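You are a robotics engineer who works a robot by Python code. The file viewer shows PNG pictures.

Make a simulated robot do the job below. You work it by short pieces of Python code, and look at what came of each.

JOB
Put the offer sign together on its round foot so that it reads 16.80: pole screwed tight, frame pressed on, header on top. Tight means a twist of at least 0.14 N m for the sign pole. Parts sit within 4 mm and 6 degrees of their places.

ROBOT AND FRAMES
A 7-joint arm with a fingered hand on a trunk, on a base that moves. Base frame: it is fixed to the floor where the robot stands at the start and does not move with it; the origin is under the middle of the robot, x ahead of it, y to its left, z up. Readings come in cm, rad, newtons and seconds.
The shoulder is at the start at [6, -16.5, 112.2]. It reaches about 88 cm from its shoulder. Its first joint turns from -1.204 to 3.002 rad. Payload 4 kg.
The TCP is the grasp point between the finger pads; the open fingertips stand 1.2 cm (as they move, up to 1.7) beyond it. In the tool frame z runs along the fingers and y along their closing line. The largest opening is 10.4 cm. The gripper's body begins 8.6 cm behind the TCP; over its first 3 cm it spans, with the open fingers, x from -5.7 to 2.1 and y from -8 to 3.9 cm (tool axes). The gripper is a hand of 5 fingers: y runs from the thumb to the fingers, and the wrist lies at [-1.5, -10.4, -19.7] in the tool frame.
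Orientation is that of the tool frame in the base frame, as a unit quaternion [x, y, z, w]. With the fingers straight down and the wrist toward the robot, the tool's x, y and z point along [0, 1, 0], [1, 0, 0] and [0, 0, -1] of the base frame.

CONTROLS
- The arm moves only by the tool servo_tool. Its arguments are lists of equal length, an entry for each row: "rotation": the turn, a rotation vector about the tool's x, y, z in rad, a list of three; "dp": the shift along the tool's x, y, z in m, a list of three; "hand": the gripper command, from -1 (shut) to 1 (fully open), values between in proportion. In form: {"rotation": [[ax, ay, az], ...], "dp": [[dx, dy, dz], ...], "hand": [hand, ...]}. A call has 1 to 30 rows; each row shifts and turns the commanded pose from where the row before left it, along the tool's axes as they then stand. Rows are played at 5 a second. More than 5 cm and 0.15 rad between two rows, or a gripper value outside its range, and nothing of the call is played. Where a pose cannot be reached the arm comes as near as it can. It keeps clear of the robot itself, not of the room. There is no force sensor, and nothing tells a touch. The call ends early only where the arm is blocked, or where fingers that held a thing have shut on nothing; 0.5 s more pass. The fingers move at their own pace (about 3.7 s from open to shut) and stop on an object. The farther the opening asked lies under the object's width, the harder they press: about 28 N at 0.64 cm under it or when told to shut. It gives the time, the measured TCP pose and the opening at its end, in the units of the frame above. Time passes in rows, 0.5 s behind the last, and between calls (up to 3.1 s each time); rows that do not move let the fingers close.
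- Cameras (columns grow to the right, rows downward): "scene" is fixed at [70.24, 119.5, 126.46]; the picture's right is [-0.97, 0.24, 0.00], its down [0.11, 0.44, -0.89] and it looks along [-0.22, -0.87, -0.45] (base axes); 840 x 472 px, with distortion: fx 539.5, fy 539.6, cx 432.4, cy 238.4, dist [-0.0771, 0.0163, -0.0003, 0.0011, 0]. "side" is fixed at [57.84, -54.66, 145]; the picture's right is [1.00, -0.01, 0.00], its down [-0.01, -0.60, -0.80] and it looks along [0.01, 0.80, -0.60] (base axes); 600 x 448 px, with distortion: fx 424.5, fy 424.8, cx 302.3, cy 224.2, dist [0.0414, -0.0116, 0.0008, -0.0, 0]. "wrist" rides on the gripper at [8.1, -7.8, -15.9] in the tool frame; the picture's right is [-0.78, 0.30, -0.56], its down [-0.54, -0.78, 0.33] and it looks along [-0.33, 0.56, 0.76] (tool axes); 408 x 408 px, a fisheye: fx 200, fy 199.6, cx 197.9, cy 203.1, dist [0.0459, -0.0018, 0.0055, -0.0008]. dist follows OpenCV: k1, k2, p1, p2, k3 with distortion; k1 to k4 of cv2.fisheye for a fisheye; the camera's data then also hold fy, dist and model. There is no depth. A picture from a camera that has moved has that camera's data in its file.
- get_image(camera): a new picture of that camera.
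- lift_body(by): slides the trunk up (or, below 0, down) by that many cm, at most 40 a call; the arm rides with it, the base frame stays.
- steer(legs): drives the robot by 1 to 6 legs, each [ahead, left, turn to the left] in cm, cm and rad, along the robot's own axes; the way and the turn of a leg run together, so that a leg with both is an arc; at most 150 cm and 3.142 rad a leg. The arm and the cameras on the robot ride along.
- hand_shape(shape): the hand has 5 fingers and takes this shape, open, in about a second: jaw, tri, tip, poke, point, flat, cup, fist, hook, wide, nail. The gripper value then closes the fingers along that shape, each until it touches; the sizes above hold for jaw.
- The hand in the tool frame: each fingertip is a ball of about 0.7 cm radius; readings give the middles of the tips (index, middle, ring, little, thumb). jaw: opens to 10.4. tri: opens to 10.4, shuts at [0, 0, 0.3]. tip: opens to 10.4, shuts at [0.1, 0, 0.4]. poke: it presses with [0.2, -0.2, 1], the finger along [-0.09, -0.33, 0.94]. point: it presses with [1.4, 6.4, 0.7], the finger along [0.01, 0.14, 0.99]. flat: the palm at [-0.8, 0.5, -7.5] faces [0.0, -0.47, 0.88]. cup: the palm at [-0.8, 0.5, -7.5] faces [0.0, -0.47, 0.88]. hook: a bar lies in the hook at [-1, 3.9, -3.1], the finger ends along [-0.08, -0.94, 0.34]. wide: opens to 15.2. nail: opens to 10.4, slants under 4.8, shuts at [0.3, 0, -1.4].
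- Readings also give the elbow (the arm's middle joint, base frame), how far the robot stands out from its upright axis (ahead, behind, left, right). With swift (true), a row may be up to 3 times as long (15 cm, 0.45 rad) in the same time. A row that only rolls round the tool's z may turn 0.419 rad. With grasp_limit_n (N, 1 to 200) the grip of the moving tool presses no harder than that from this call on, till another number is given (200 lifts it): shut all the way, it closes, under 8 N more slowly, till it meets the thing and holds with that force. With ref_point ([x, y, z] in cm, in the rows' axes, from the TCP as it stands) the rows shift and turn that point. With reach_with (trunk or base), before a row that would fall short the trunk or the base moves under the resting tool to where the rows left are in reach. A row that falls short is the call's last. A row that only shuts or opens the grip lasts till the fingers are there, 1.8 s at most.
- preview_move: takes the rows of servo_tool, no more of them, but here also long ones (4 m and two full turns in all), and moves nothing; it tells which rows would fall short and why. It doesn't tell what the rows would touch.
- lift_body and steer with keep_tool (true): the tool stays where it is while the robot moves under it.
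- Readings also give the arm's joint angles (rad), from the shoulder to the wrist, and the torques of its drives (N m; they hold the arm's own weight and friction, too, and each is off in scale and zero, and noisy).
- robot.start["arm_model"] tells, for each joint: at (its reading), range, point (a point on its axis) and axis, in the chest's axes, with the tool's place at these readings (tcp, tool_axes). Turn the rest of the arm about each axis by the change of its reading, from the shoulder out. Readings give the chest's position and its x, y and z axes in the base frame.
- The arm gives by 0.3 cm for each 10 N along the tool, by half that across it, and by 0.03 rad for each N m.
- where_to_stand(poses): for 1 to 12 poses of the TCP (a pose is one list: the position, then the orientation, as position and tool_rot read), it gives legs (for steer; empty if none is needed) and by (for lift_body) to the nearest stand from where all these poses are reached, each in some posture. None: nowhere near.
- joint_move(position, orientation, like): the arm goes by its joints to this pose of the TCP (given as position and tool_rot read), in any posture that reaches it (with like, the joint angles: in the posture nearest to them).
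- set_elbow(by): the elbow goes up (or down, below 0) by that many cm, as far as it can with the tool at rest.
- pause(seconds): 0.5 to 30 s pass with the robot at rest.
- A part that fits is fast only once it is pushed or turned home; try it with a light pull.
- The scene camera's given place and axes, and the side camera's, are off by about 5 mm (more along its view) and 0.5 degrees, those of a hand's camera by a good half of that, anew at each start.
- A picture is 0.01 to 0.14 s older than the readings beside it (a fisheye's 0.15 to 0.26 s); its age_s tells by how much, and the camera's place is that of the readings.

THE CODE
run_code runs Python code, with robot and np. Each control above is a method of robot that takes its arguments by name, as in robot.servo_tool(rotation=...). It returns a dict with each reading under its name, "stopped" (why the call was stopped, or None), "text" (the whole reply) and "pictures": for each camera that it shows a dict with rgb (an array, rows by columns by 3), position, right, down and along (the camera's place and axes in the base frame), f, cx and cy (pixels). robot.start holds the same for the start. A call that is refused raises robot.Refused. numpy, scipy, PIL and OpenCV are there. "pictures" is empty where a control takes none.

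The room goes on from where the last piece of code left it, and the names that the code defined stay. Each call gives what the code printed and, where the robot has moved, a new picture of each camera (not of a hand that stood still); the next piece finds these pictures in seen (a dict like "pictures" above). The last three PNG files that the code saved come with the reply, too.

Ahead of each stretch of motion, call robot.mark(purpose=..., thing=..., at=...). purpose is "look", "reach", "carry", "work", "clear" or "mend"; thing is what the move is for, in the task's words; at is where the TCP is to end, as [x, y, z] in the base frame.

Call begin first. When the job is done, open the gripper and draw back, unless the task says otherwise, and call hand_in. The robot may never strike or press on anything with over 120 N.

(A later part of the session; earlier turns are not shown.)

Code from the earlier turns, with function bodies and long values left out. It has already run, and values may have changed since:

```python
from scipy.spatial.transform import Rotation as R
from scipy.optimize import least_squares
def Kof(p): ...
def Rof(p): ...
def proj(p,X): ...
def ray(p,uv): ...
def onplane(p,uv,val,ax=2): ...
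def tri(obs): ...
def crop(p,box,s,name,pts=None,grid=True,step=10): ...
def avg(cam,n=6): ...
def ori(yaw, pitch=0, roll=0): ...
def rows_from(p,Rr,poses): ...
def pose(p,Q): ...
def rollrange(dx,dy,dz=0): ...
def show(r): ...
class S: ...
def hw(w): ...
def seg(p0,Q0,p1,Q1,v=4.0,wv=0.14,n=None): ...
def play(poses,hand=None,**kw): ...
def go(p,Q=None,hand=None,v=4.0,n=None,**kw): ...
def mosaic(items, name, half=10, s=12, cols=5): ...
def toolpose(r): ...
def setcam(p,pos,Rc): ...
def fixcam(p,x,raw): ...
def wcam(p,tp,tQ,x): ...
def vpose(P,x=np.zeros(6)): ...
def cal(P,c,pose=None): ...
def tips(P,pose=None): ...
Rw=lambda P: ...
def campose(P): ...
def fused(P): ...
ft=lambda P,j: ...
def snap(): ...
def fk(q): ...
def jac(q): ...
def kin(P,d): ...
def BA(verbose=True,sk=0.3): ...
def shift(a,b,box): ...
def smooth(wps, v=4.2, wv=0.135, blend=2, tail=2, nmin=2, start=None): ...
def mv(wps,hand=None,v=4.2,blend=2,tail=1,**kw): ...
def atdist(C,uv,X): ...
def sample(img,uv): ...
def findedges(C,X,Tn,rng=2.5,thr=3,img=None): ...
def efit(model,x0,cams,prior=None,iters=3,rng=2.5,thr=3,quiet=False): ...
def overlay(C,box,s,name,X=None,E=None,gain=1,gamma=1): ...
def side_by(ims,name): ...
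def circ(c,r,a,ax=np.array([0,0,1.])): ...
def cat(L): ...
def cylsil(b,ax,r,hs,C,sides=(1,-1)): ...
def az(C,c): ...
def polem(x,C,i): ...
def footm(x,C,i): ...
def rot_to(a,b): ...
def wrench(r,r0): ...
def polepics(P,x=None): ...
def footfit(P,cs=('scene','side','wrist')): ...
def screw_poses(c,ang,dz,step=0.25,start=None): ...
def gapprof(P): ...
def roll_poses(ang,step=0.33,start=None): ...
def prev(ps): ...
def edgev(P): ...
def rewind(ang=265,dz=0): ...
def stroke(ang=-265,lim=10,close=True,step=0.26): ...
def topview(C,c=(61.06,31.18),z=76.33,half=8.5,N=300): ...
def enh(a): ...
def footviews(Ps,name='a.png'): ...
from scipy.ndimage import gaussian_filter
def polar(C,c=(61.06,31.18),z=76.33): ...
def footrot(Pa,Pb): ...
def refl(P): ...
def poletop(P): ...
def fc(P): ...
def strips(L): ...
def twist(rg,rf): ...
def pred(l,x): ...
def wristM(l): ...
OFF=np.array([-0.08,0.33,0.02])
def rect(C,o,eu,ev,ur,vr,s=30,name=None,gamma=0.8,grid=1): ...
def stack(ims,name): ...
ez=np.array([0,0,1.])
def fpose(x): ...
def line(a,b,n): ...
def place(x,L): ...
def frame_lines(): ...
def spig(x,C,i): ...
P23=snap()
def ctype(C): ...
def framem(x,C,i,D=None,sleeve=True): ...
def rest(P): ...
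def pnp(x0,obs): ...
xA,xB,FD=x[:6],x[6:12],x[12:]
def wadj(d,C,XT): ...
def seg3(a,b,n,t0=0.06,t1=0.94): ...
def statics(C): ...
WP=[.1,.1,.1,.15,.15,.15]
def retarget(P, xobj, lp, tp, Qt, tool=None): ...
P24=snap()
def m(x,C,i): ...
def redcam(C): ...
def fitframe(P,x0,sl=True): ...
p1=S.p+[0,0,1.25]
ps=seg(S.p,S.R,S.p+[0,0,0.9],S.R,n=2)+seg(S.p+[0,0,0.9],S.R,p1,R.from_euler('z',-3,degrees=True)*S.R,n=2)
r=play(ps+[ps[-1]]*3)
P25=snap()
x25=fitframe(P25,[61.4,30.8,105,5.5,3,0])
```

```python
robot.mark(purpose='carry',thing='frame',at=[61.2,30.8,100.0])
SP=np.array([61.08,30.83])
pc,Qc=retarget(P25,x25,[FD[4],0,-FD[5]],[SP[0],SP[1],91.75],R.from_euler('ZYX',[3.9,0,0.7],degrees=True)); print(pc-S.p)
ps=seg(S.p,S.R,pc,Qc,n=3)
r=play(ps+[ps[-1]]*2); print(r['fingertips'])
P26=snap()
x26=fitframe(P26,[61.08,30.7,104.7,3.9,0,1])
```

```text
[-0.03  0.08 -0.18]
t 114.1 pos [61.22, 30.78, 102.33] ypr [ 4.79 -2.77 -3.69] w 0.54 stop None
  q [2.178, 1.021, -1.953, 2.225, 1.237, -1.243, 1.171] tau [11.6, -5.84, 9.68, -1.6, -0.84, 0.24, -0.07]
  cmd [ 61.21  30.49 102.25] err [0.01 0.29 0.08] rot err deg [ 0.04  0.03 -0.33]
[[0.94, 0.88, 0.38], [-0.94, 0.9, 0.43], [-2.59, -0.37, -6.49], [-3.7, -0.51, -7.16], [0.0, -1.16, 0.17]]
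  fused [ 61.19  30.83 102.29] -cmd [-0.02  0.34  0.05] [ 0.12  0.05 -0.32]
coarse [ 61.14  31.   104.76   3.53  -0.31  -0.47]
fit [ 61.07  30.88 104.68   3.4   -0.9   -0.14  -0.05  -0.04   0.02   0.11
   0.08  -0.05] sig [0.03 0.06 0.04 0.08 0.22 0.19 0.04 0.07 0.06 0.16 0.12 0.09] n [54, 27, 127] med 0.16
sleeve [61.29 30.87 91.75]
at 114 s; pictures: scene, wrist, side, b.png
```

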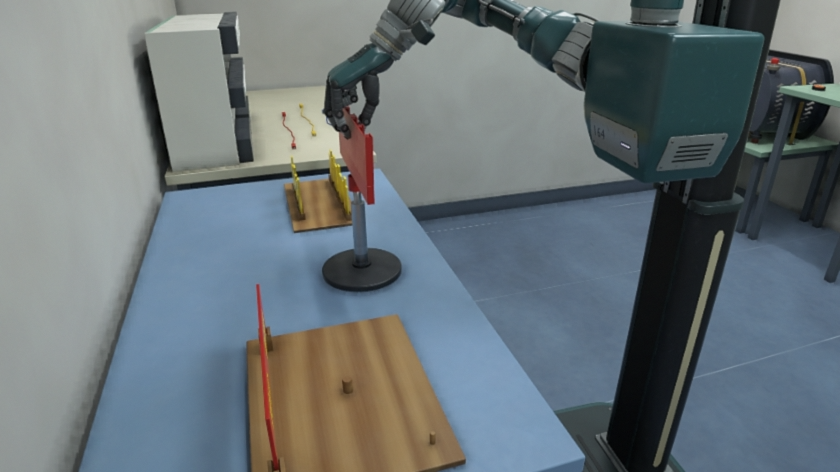

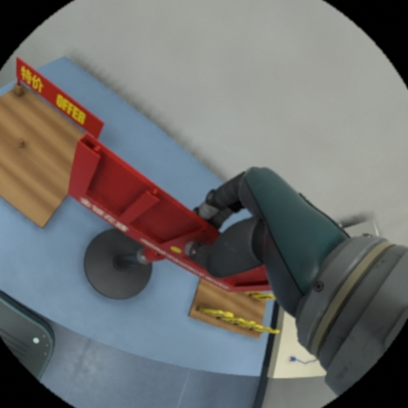

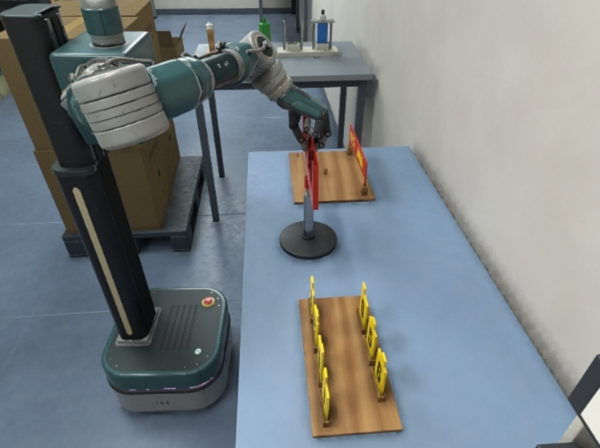

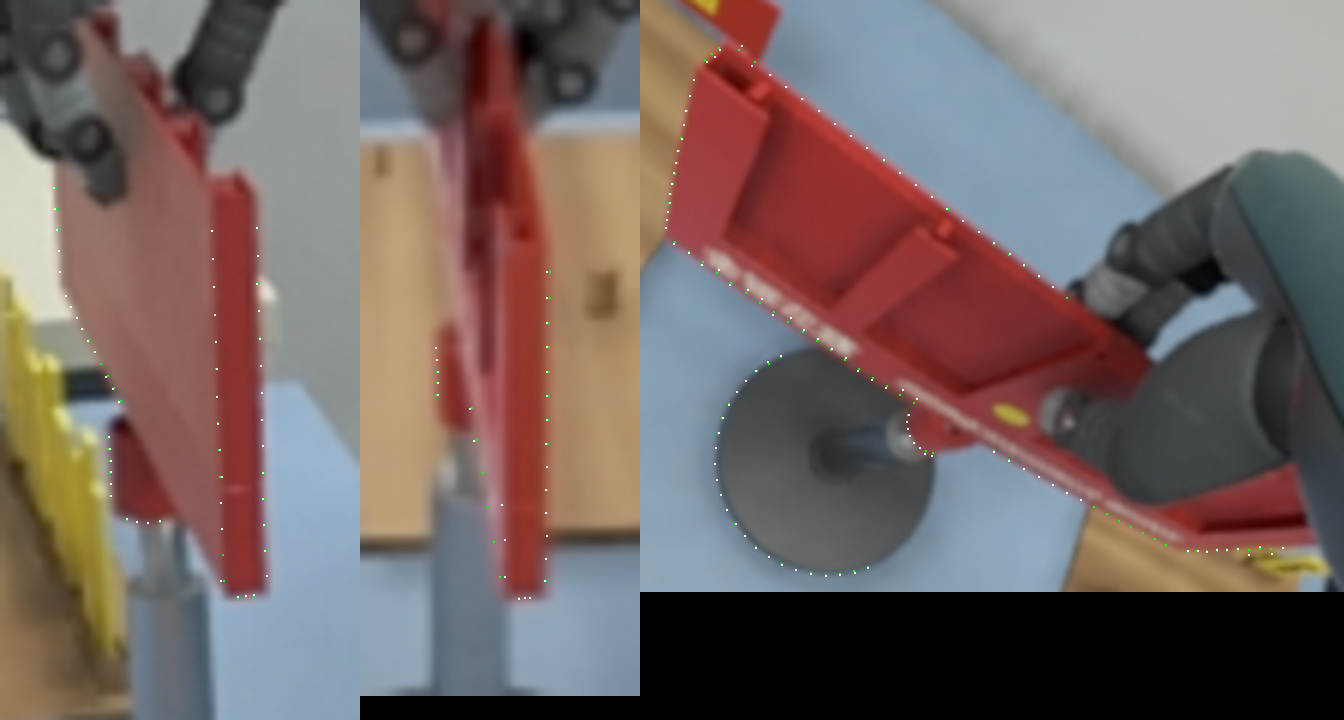

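```python
pc,Qc=retarget(P26,x26,[FD[4],0,-FD[5]],[SP[0],SP[1],91.6],R.from_euler('ZYX',[3.7,-0.3,0],degrees=True)); print(pc-S.p)
r0=S.r
ps=seg(S.p,S.R,pc,Qc,n=2)+seg(pc,Qc,pc+[0,0,-0.55],Qc,n=3)
r=play(ps+[ps[-1]]*2); print(r['fingertips']); wrench(r,r0)
P27=snap()
x27=fitframe(P27,[61.08,30.8,104.0,3.7,0,0])
```

```text
[-0.09 -0.05 -0.15]
t 115.6 pos [61.08, 30.77, 101.65] ypr [ 5.26 -2.35 -3.6 ] w 0.54 stop None
  q [2.166, 1.025, -1.958, 2.229, 1.23, -1.237, 1.168] tau [11.5, -4.43, 9.46, -1.67, -0.91, 0.22, -0.06]
  cmd [ 61.12  30.44 101.55] err [-0.04  0.33  0.1 ] rot err deg [-0.01 -0.15 -0.16]
[[0.94, 0.88, 0.38], [-0.94, 0.9, 0.43], [-2.59, -0.37, -6.49], [-3.7, -0.51, -7.16], [0.0, -1.16, 0.17]]
  ext F [0.62 2.48 0.47] M [-0.45  0.22 -0.23] dtau [-0.1   1.41 -0.22 -0.07 -0.07 -0.02  0.01]
  fused [ 61.05  30.79 101.64] -cmd [-0.07  0.36  0.09] [-0.05 -0.1  -0.18]
coarse [ 61.02  30.93 104.09   3.75   0.22  -0.26]
fit [ 60.96  30.82 104.03   3.81  -0.35  -0.22  -0.04  -0.03  -0.01  -0.05
  -0.14  -0.02] sig [0.03 0.05 0.04 0.07 0.18 0.19 0.04 0.06 0.06 0.12 0.11 0.08] n [53, 27, 125] med 0.13
sleeve [61.05 30.78 91.1 ]
at 116 s; pictures: scene, wrist, side, b.png
```

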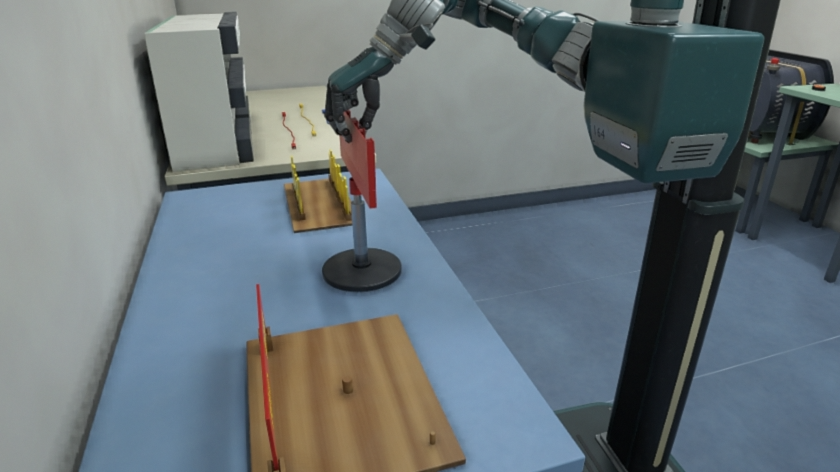

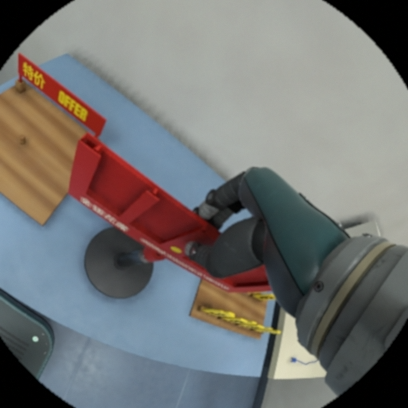

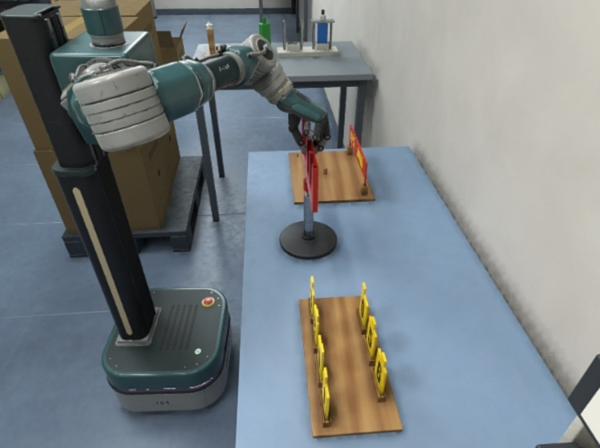

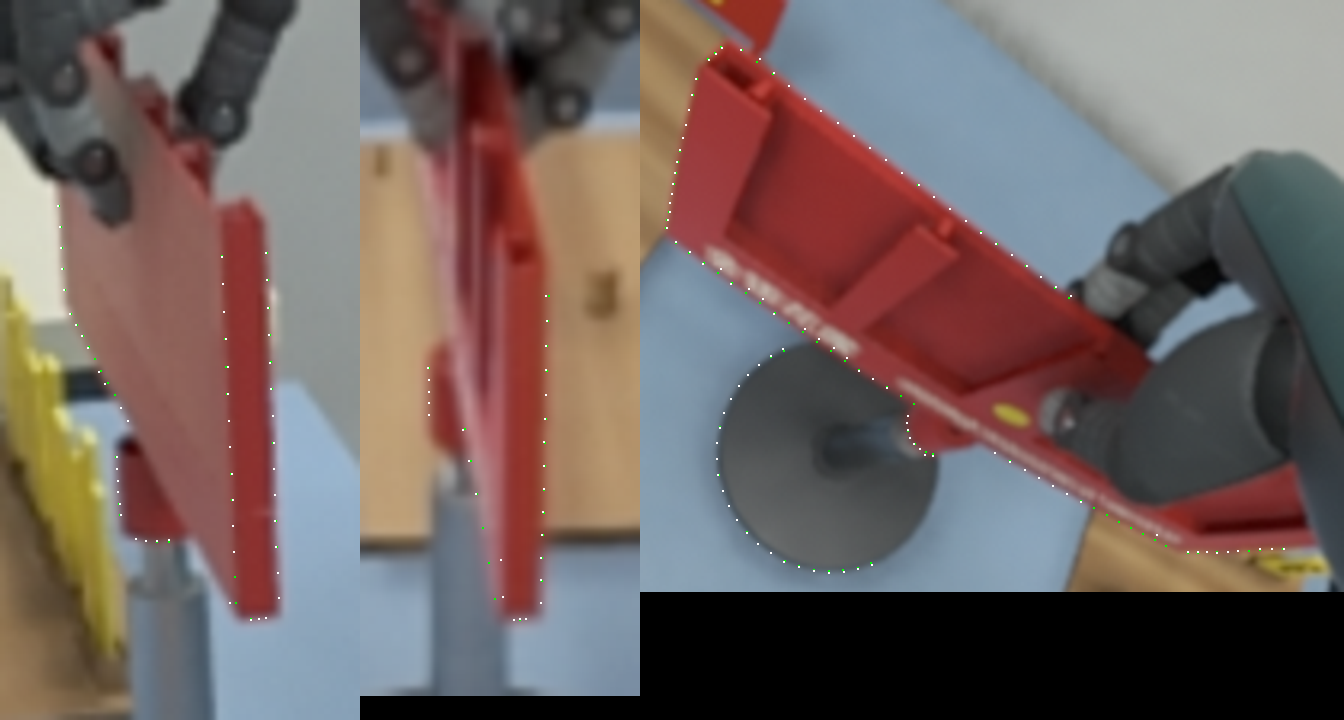

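```python
rfree=S.r
ps=seg(S.p,S.R,S.p+[0.08,0.02,-0.9],S.R,n=4)
r=play(ps+[ps[-1]]); print(r['fingertips']); wrench(r,rfree)
P28=snap()
x28=fitframe(P28,[61.05,30.8,103.15,3.8,0,0])
```

```text
t 116.8 pos [61.02, 30.71, 100.74] ypr [ 5.26 -2.35 -3.6 ] w 0.54 stop None
  q [2.145, 1.028, -1.967, 2.236, 1.201, -1.227, 1.18] tau [11.25, -5.68, 9.64, -1.65, -1.01, 0.25, -0.04]
  cmd [ 61.2   30.46 100.65] err [-0.18  0.25  0.09] rot err deg [-0.01 -0.15 -0.16]
[[0.94, 0.88, 0.38], [-0.94, 0.9, 0.43], [-2.59, -0.37, -6.49], [-3.7, -0.51, -7.16], [0.0, -1.16, 0.17]]
  ext F [-1.11 -2.43  0.38] M [ 0.44 -0.06  0.26] dtau [-0.25 -1.25  0.18  0.02 -0.1   0.03  0.02]
  fused [ 61.04  30.68 100.67] -cmd [-0.15  0.23  0.02] [ 0.02 -0.07 -0.16]
coarse [ 61.04  30.82 103.08   3.73   0.19   0.3 ]
fit [ 61.    30.74 103.06   3.82  -0.29   0.17  -0.     0.01  -0.    -0.15
  -0.03  -0.01] sig [0.03 0.06 0.04 0.07 0.19 0.2  0.03 0.06 0.06 0.15 0.09 0.08] n [55, 26, 123] med 0.13
sleeve [61.07 30.78 90.13]
at 117 s; pictures: scene, wrist, side, b.png
```

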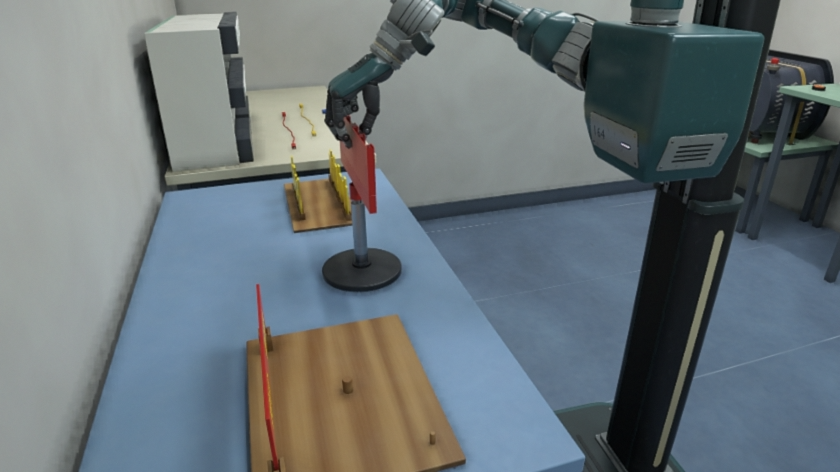

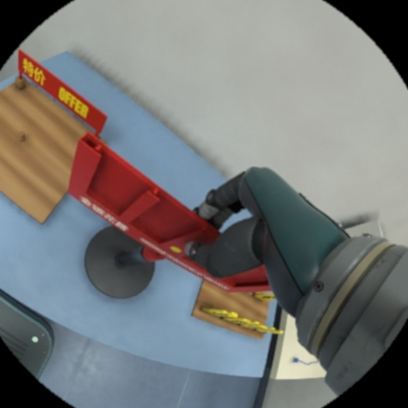

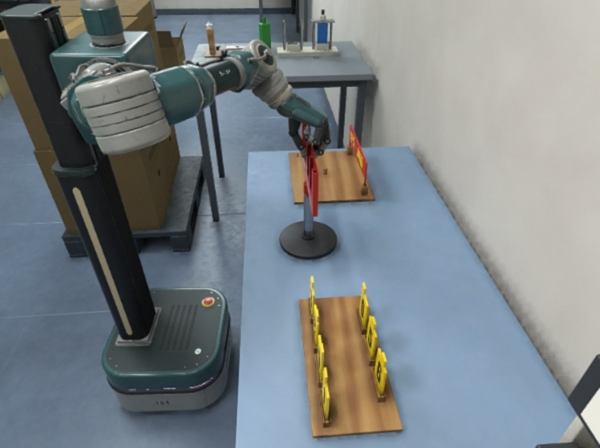

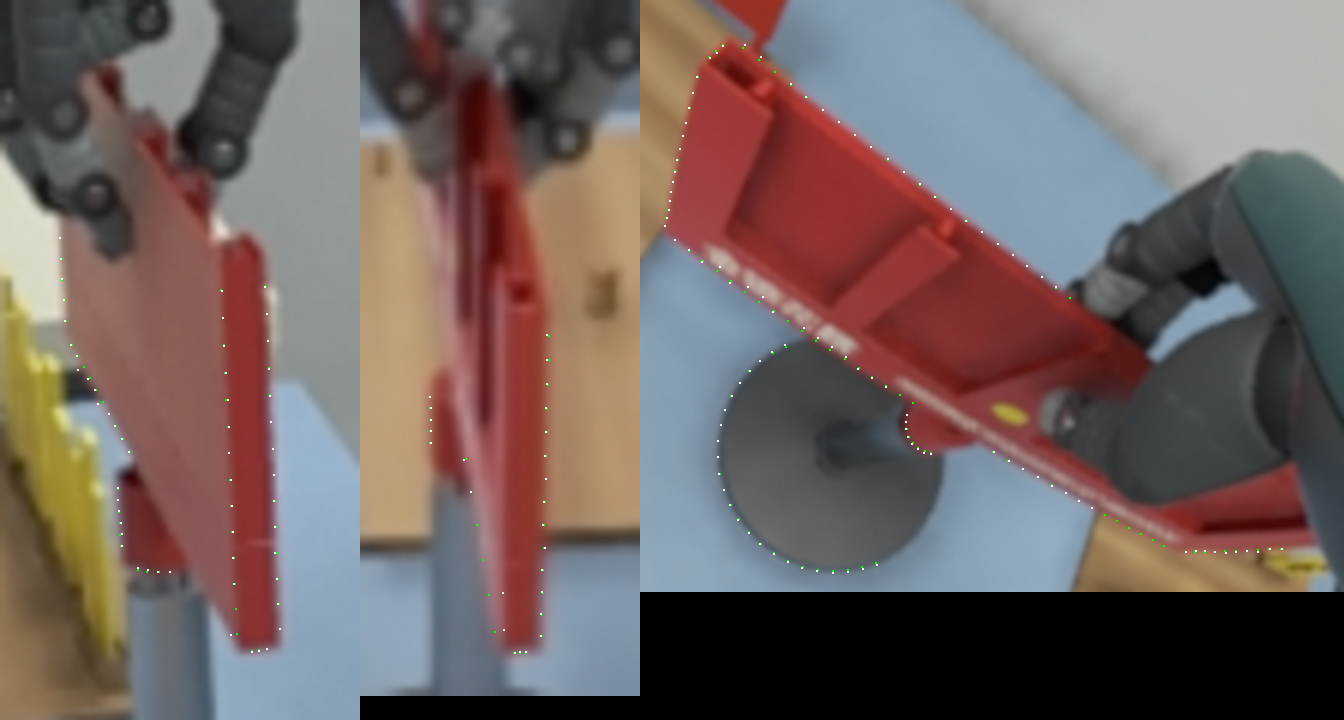

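```python
robot.mark(purpose='work',thing='frame',at=[61.1,30.8,99.8])
rfree=S.r
ps=seg(S.p,S.R,S.p+[0.04,0.04,-1.6],S.R,n=7)
r=play(ps+[ps[-1]]*2,grasp_limit_n=28); print(r['fingertips']); wrench(r,rfree)
P29=snap()
x29=fitframe(P29,[61.05,30.8,102.3,3.8,0,0])
```

```text
t 118.8 pos [61.25, 30.83, 99.7] ypr [ 5.11 -2.59 -3.69] w 0.52 stop None
  q [2.115, 1.021, -1.972, 2.234, 1.162, -1.215, 1.199] tau [7.24, -5.7, 4.16, -0.43, 0.32, 0.48, -0.01]
  cmd [61.24 30.5  99.05] err [0.01 0.33 0.65] rot err deg [-0.08 -0.4  -0.32]
[[0.63, 0.88, 0.39], [-0.8, 0.83, 0.3], [-2.59, -0.37, -6.49], [-3.7, -0.51, -7.16], [0.0, -1.16, 0.17]]
  ext F [-1.65 -0.43 13.58] M [-0.49 -0.05 -0.28] dtau [-4.01 -0.02 -5.48  1.22  1.33  0.23  0.03]
  fused [61.19 30.8  99.73] -cmd [-0.04  0.31  0.68] [-0.07 -0.4  -0.26]
coarse [ 61.17  30.92 102.25  -0.28   0.76  -0.25]
fit [ 61.12  30.85 102.2   -0.14   0.2   -0.04   0.02   0.05  -0.05  -0.05
  -0.08   0.03] sig [0.03 0.06 0.04 0.07 0.18 0.2  0.04 0.06 0.07 0.13 0.12 0.08] n [56, 28, 125] med 0.12
sleeve [61.09 30.84 89.27]
at 119 s; pictures: scene, wrist, side, b.png
```

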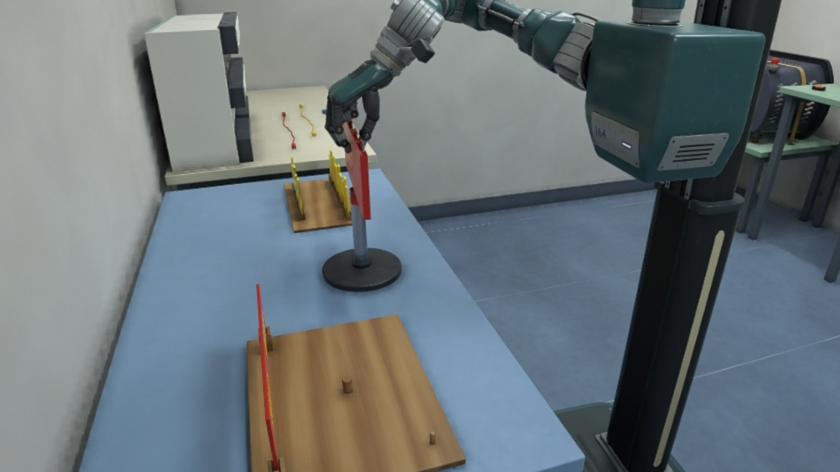

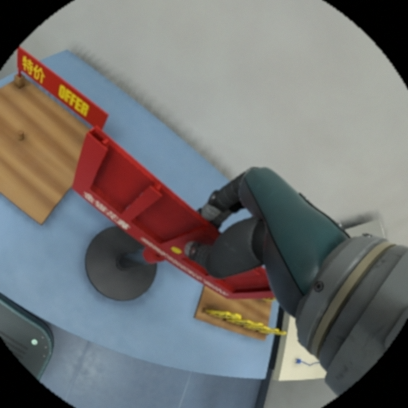

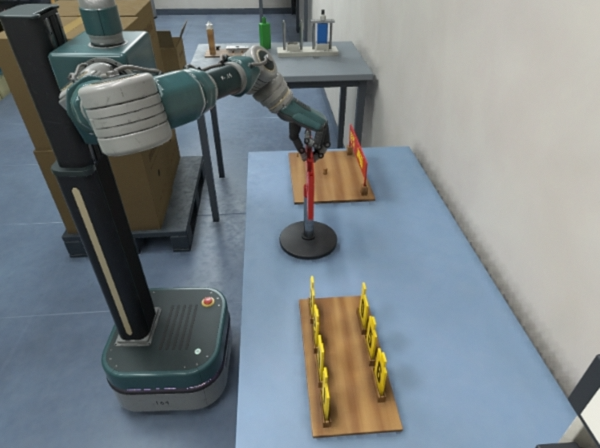

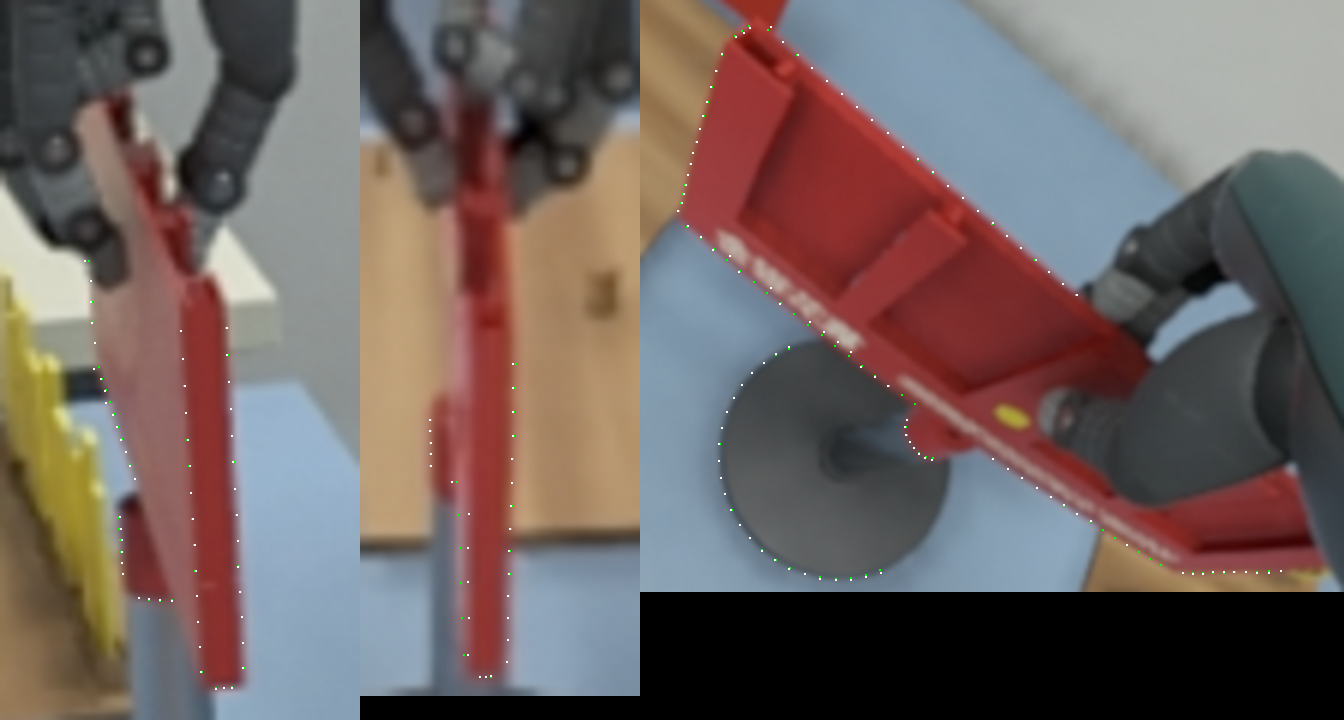

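```python
ps=seg(S.p,S.R,[S.p[0],S.p[1],100.02],S.R,n=4)
r=play(ps+[ps[-1]]*2); print(r['fingertips']); wrench(r,rfree)
P30=snap()
x30=fitframe(P30,x29)
```

```text
t 120.1 pos [61.19, 30.85, 99.78] ypr [ 5.26 -2.1  -3.67] w 0.47 stop None
  q [2.122, 1.028, -1.965, 2.241, 1.176, -1.225, 1.192] tau [13.88, -4.6, 11.35, -0.82, -1.11, 0.45, -0.01]
  cmd [ 61.24  30.5  100.02] err [-0.05  0.35 -0.24] rot err deg [-0.1   0.09 -0.17]
[[0.7, 0.92, 0.43], [-0.83, 0.84, 0.36], [-2.59, -0.37, -6.49], [-3.7, -0.51, -7.16], [0.11, -1.07, 0.17]]
  ext F [ 4.9   1.64 -5.79] M [-0.39  0.42 -0.21] dtau [ 2.63  1.08  1.71  0.83 -0.1   0.2   0.03]
  fused [61.15 30.79 99.77] -cmd [-0.09  0.3  -0.25] [-0.07  0.06 -0.14]
coarse [ 61.11  30.97 102.23  -0.21   0.55  -0.19]
fit [ 61.08  30.85 102.2   -0.11   0.14  -0.06   0.01  -0.01   0.01  -0.11
  -0.    -0.03] sig [0.03 0.06 0.04 0.07 0.18 0.19 0.03 0.06 0.06 0.15 0.09 0.08] n [56, 28, 124] med 0.12
sleeve [61.06 30.84 89.27]
at 120 s; pictures: scene, wrist, side, b.png
```

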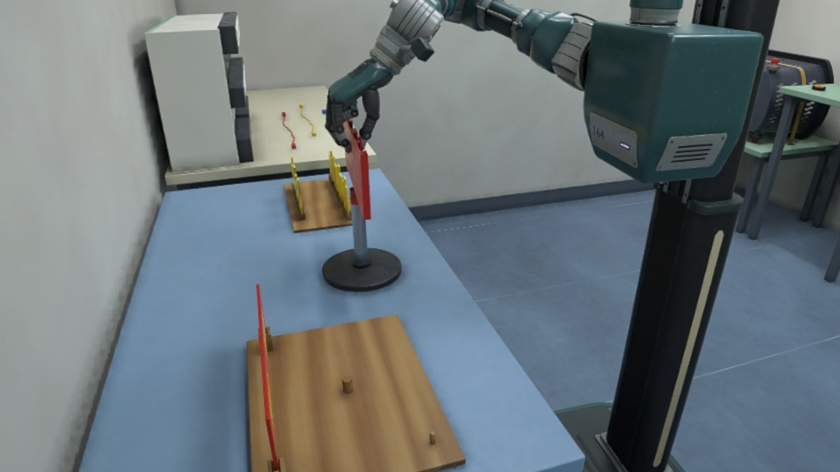

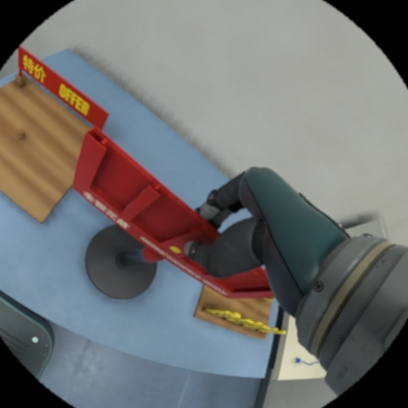

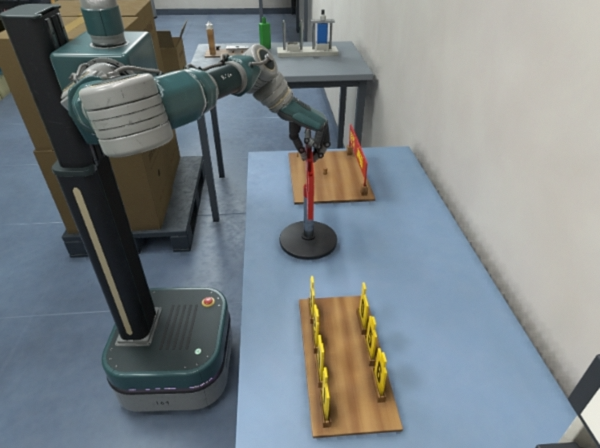

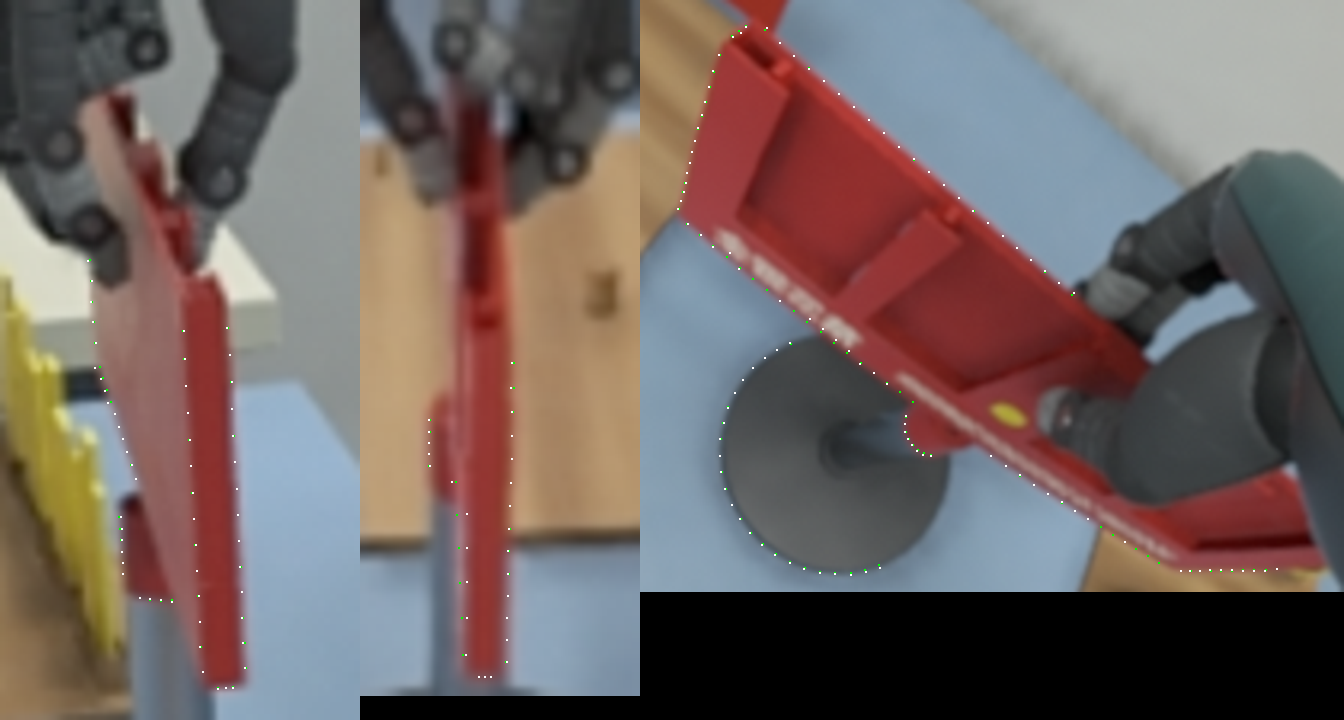

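```python
eyT=S.X['t3']-S.X['t1']; eyT[2]=0; eyT/=np.linalg.norm(eyT); exT=np.cross(eyT,ez); print(np.degrees(np.arctan2(-eyT[0],eyT[1])))
stack([rect(S.C['w0'],S.X['t8']-0.2*exT,-eyT,ez,(-12,17),(-11,1.5),s=40),rect(S.C['w0'],S.X['t0']-0.2*exT,-eyT,ez,(-4,25),(-11,1.5),s=40)],'a.png')
side_by([overlay(P30['side'],(305,330,340,432),10,None),overlay(P30['side'],(352,275,392,405),8,None)],'b.png')
```

```text
3.8895220047617354
at 120 s; pictures: a.png, b.png
```

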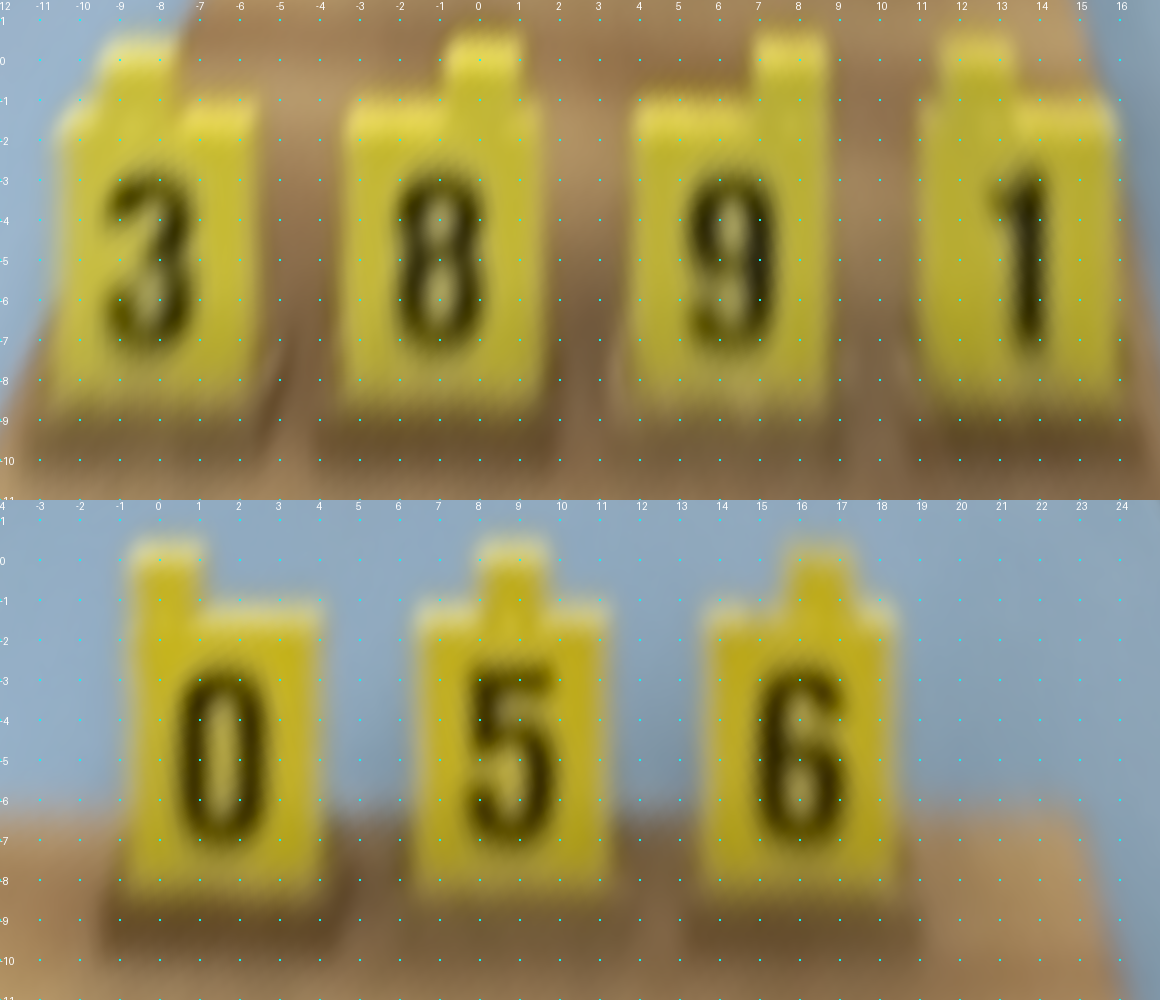

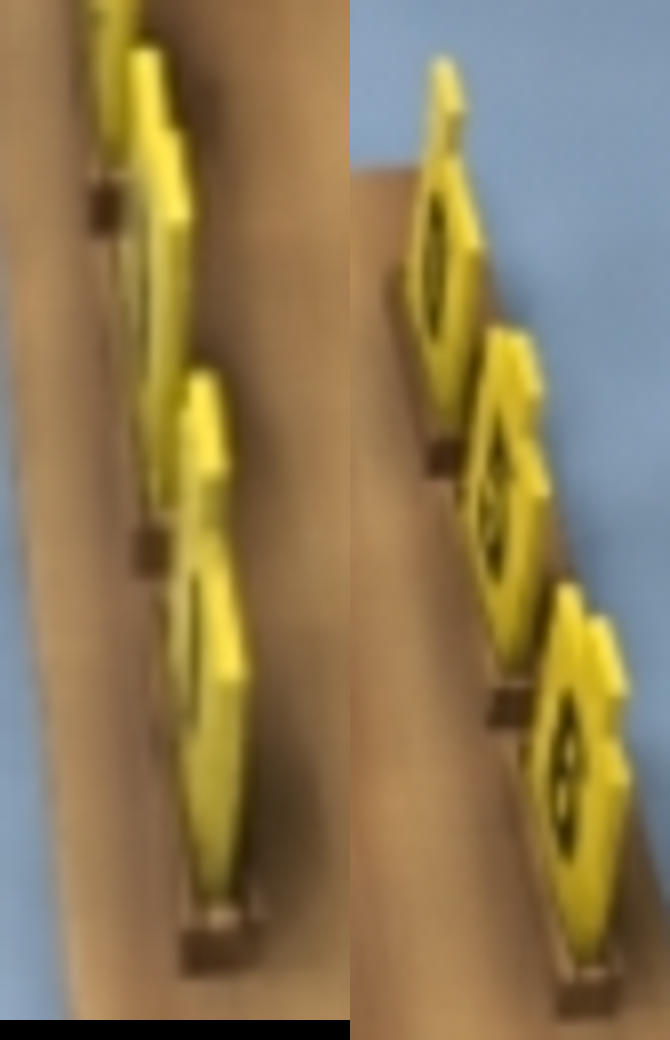

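```python
robot.mark(purpose='clear',thing='frame',at=[61.2,30.0,104.8])
p=np.array([S.p[0],S.p[1],99.75])
ps=[(p,S.R),(p,S.R)]+smooth([(p+[0,0,3.2],S.R,2),(p+[0,-0.8,5.1],ori(3.9),2)],start=(p,S.R),tail=0,blend=1)
r=play(ps,[-1]+[hw(2.6)]*(len(ps)-1))
r=robot.hand_shape(shape='tip'); S.r=r; S.h=1.0; print(r['fingertips'],r['grip_width'])
P31=snap()
x31=fitframe(P31,x30)
robot.mark(purpose='reach',thing='digit tile 0',at=[71.3,4.5,84.65])
g=np.array([71.31,4.46,84.65])-OFF; Qg=ori(3.9)
r=mv([([65.5,15,104.6],Qg),(g+[0,0,8],Qg),(g+[0,0,2.4],Qg,2)],hand=hw(2.4),tail=2); print(r['fingertips'])
P32=snap()
crop(cal(P32,'wrist'),(110,170,270,310),6,'a.png',pts=np.array([S.X['t0'],S.X['t3'],S.X['t8'],S.X['rA'],S.X['rB']]))
```

```text
t 122.9 pos [61.24, 30.02, 104.82] ypr [ 3.97 -0.32 -0.01] w 2.68 stop None
  q [2.213, 1.056, -1.908, 2.159, 1.386, -1.257, 1.077] tau [10.97, -5.21, 8.96, -1.53, -0.6, 0.15, -0.08]
  cmd [ 61.24  29.7  104.85] err [ 0.    0.32 -0.03] rot err deg [ 0.01 -0.32  0.07]
[[0.19, 5.43, 0.43], [-0.88, -0.27, -4.48], [-2.58, -0.75, -5.53], [-3.58, -0.81, -6.12], [0.09, -5.92, 0.2]] 9.98
  fused [ 61.17  30.   104.86] -cmd [-0.07  0.31  0.01] [ 0.02 -0.31  0.05]
coarse [ 61.12  30.95 102.27  -0.39   0.24   0.44]
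fit [ 61.08  30.83 102.18  -0.16   0.02   0.1   -0.05  -0.06   0.03  -0.06
   0.01   0.05] sig [0.03 0.06 0.04 0.07 0.2  0.25 0.04 0.08 0.08 0.15 0.1  0.08] n [56, 28, 132] med 0.16
sleeve [61.09 30.85 89.25]
t 127.2 pos [71.22, 4.45, 87.15] ypr [ 3.97 -0.32 -0.01] w 2.47 stop None
  q [1.847, 1.265, -2.094, 1.515, 1.517, -0.675, 0.239] tau [12.48, -4.73, 10.19, -0.13, -0.07, 0.45, -0.03]
  cmd [71.39  4.13 87.03] err [-0.17  0.32  0.12] rot err deg [ 0.01 -0.32  0.07]
[[0.03, 1.86, 0.36], [-0.88, -0.35, -4.7], [-2.58, -0.75, -5.53], [-3.58, -0.81, -6.12], [0.01, -1.95, 0.28]]
  fused [71.26  4.43 87.18] -cmd [-0.13  0.3   0.15] [ 0.04 -0.25  0.06]
at 127 s; pictures: scene, wrist, side, b.png, a.png
```

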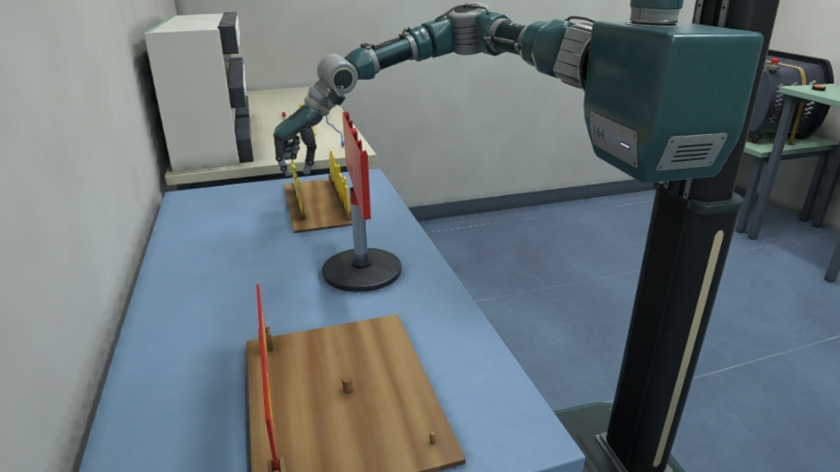

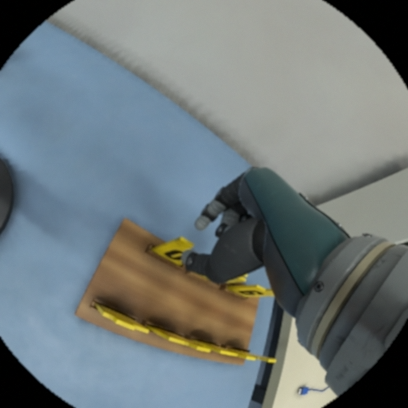

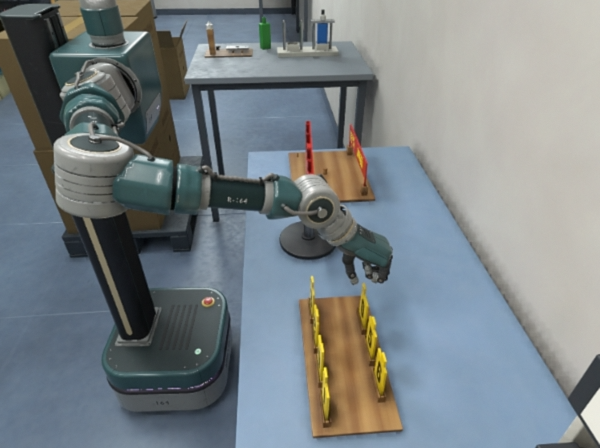

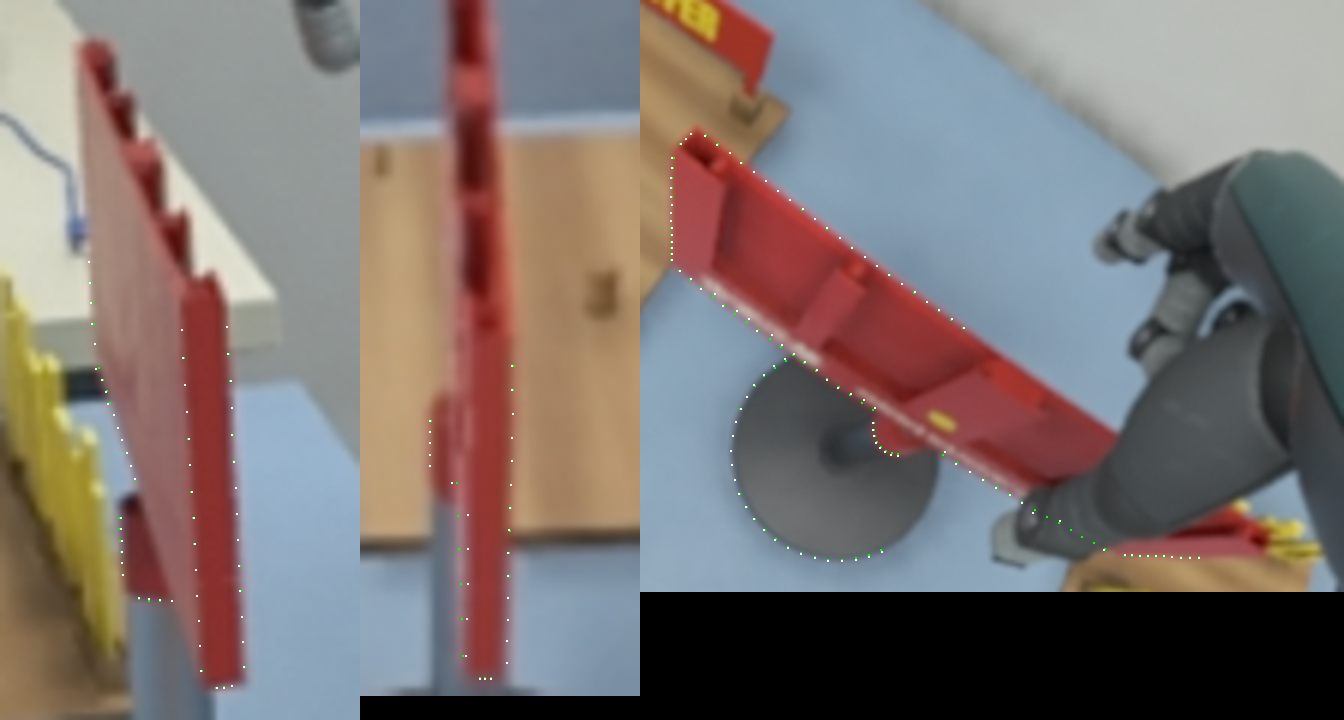

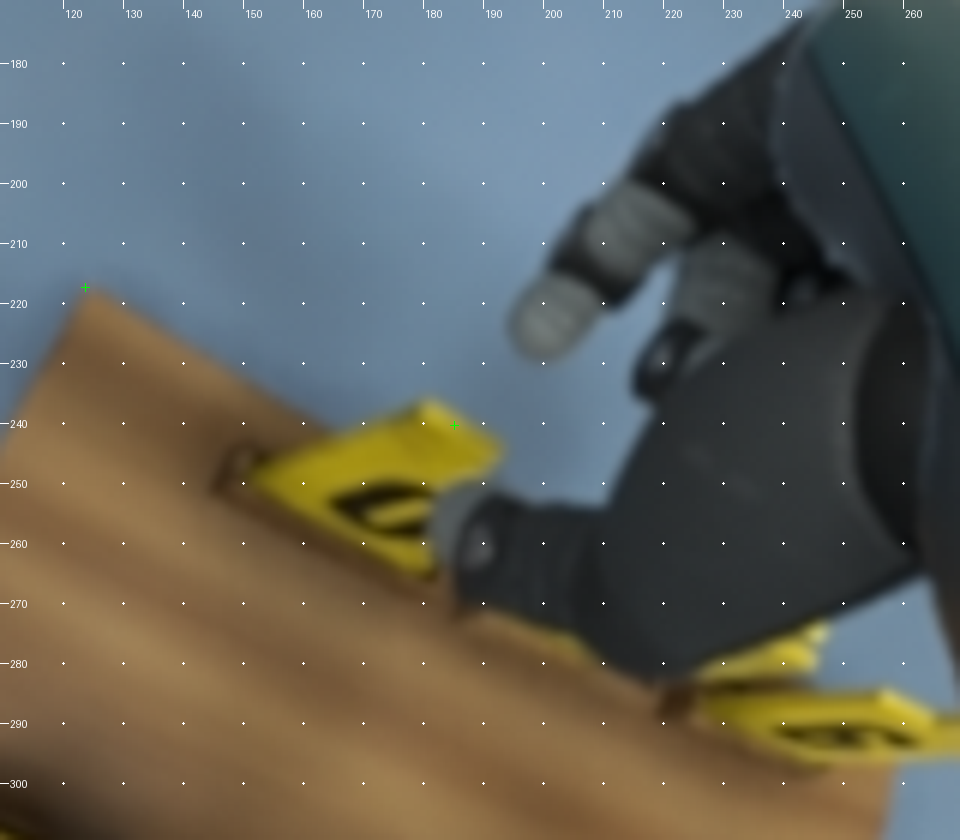

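```python
XF=np.array([61.08,30.84,102.19,-0.14,0.05,0.0])
p=np.array([71.53,4.14,84.55])
ps=smooth([(p,None,1.2)],blend=1,tail=1)
r=play(ps+[ps[-1]]*2,[hw(1.6)]*len(ps)+[-1]*2,grasp_limit_n=9); print(r['fingertips'])
P33=snap()
crop(cal(P33,'wrist'),(130,190,250,290),7,'a.png',pts=np.array([S.X['t0']]))
side_by([overlay(P['side'],(340,265,392,340),8,None) for P in (P30,P33)],'b.png')
```

```text
t 130.1 pos [71.44, 4.46, 84.57] ypr [ 3.97 -0.32 -0.01] w 0.0 stop None
  q [1.784, 1.246, -2.1, 1.487, 1.51, -0.611, 0.246] tau [12.0, -3.42, 9.8, -0.08, 0.0, 0.46, -0.1]
  cmd [71.53  4.14 84.55] err [-0.09  0.32  0.02] rot err deg [ 0.01 -0.32  0.07]
[[0.21, 0.22, 0.45], [-1.01, -0.45, -5.48], [-2.41, -0.87, -6.29], [-3.64, -0.74, -6.83], [-0.04, -1.1, 0.37]]
  fused [71.43  4.39 84.62] -cmd [-0.1   0.25  0.07] [ 0.05 -0.27  0.05]
at 130 s; pictures: scene, wrist, side, a.png, b.png
```

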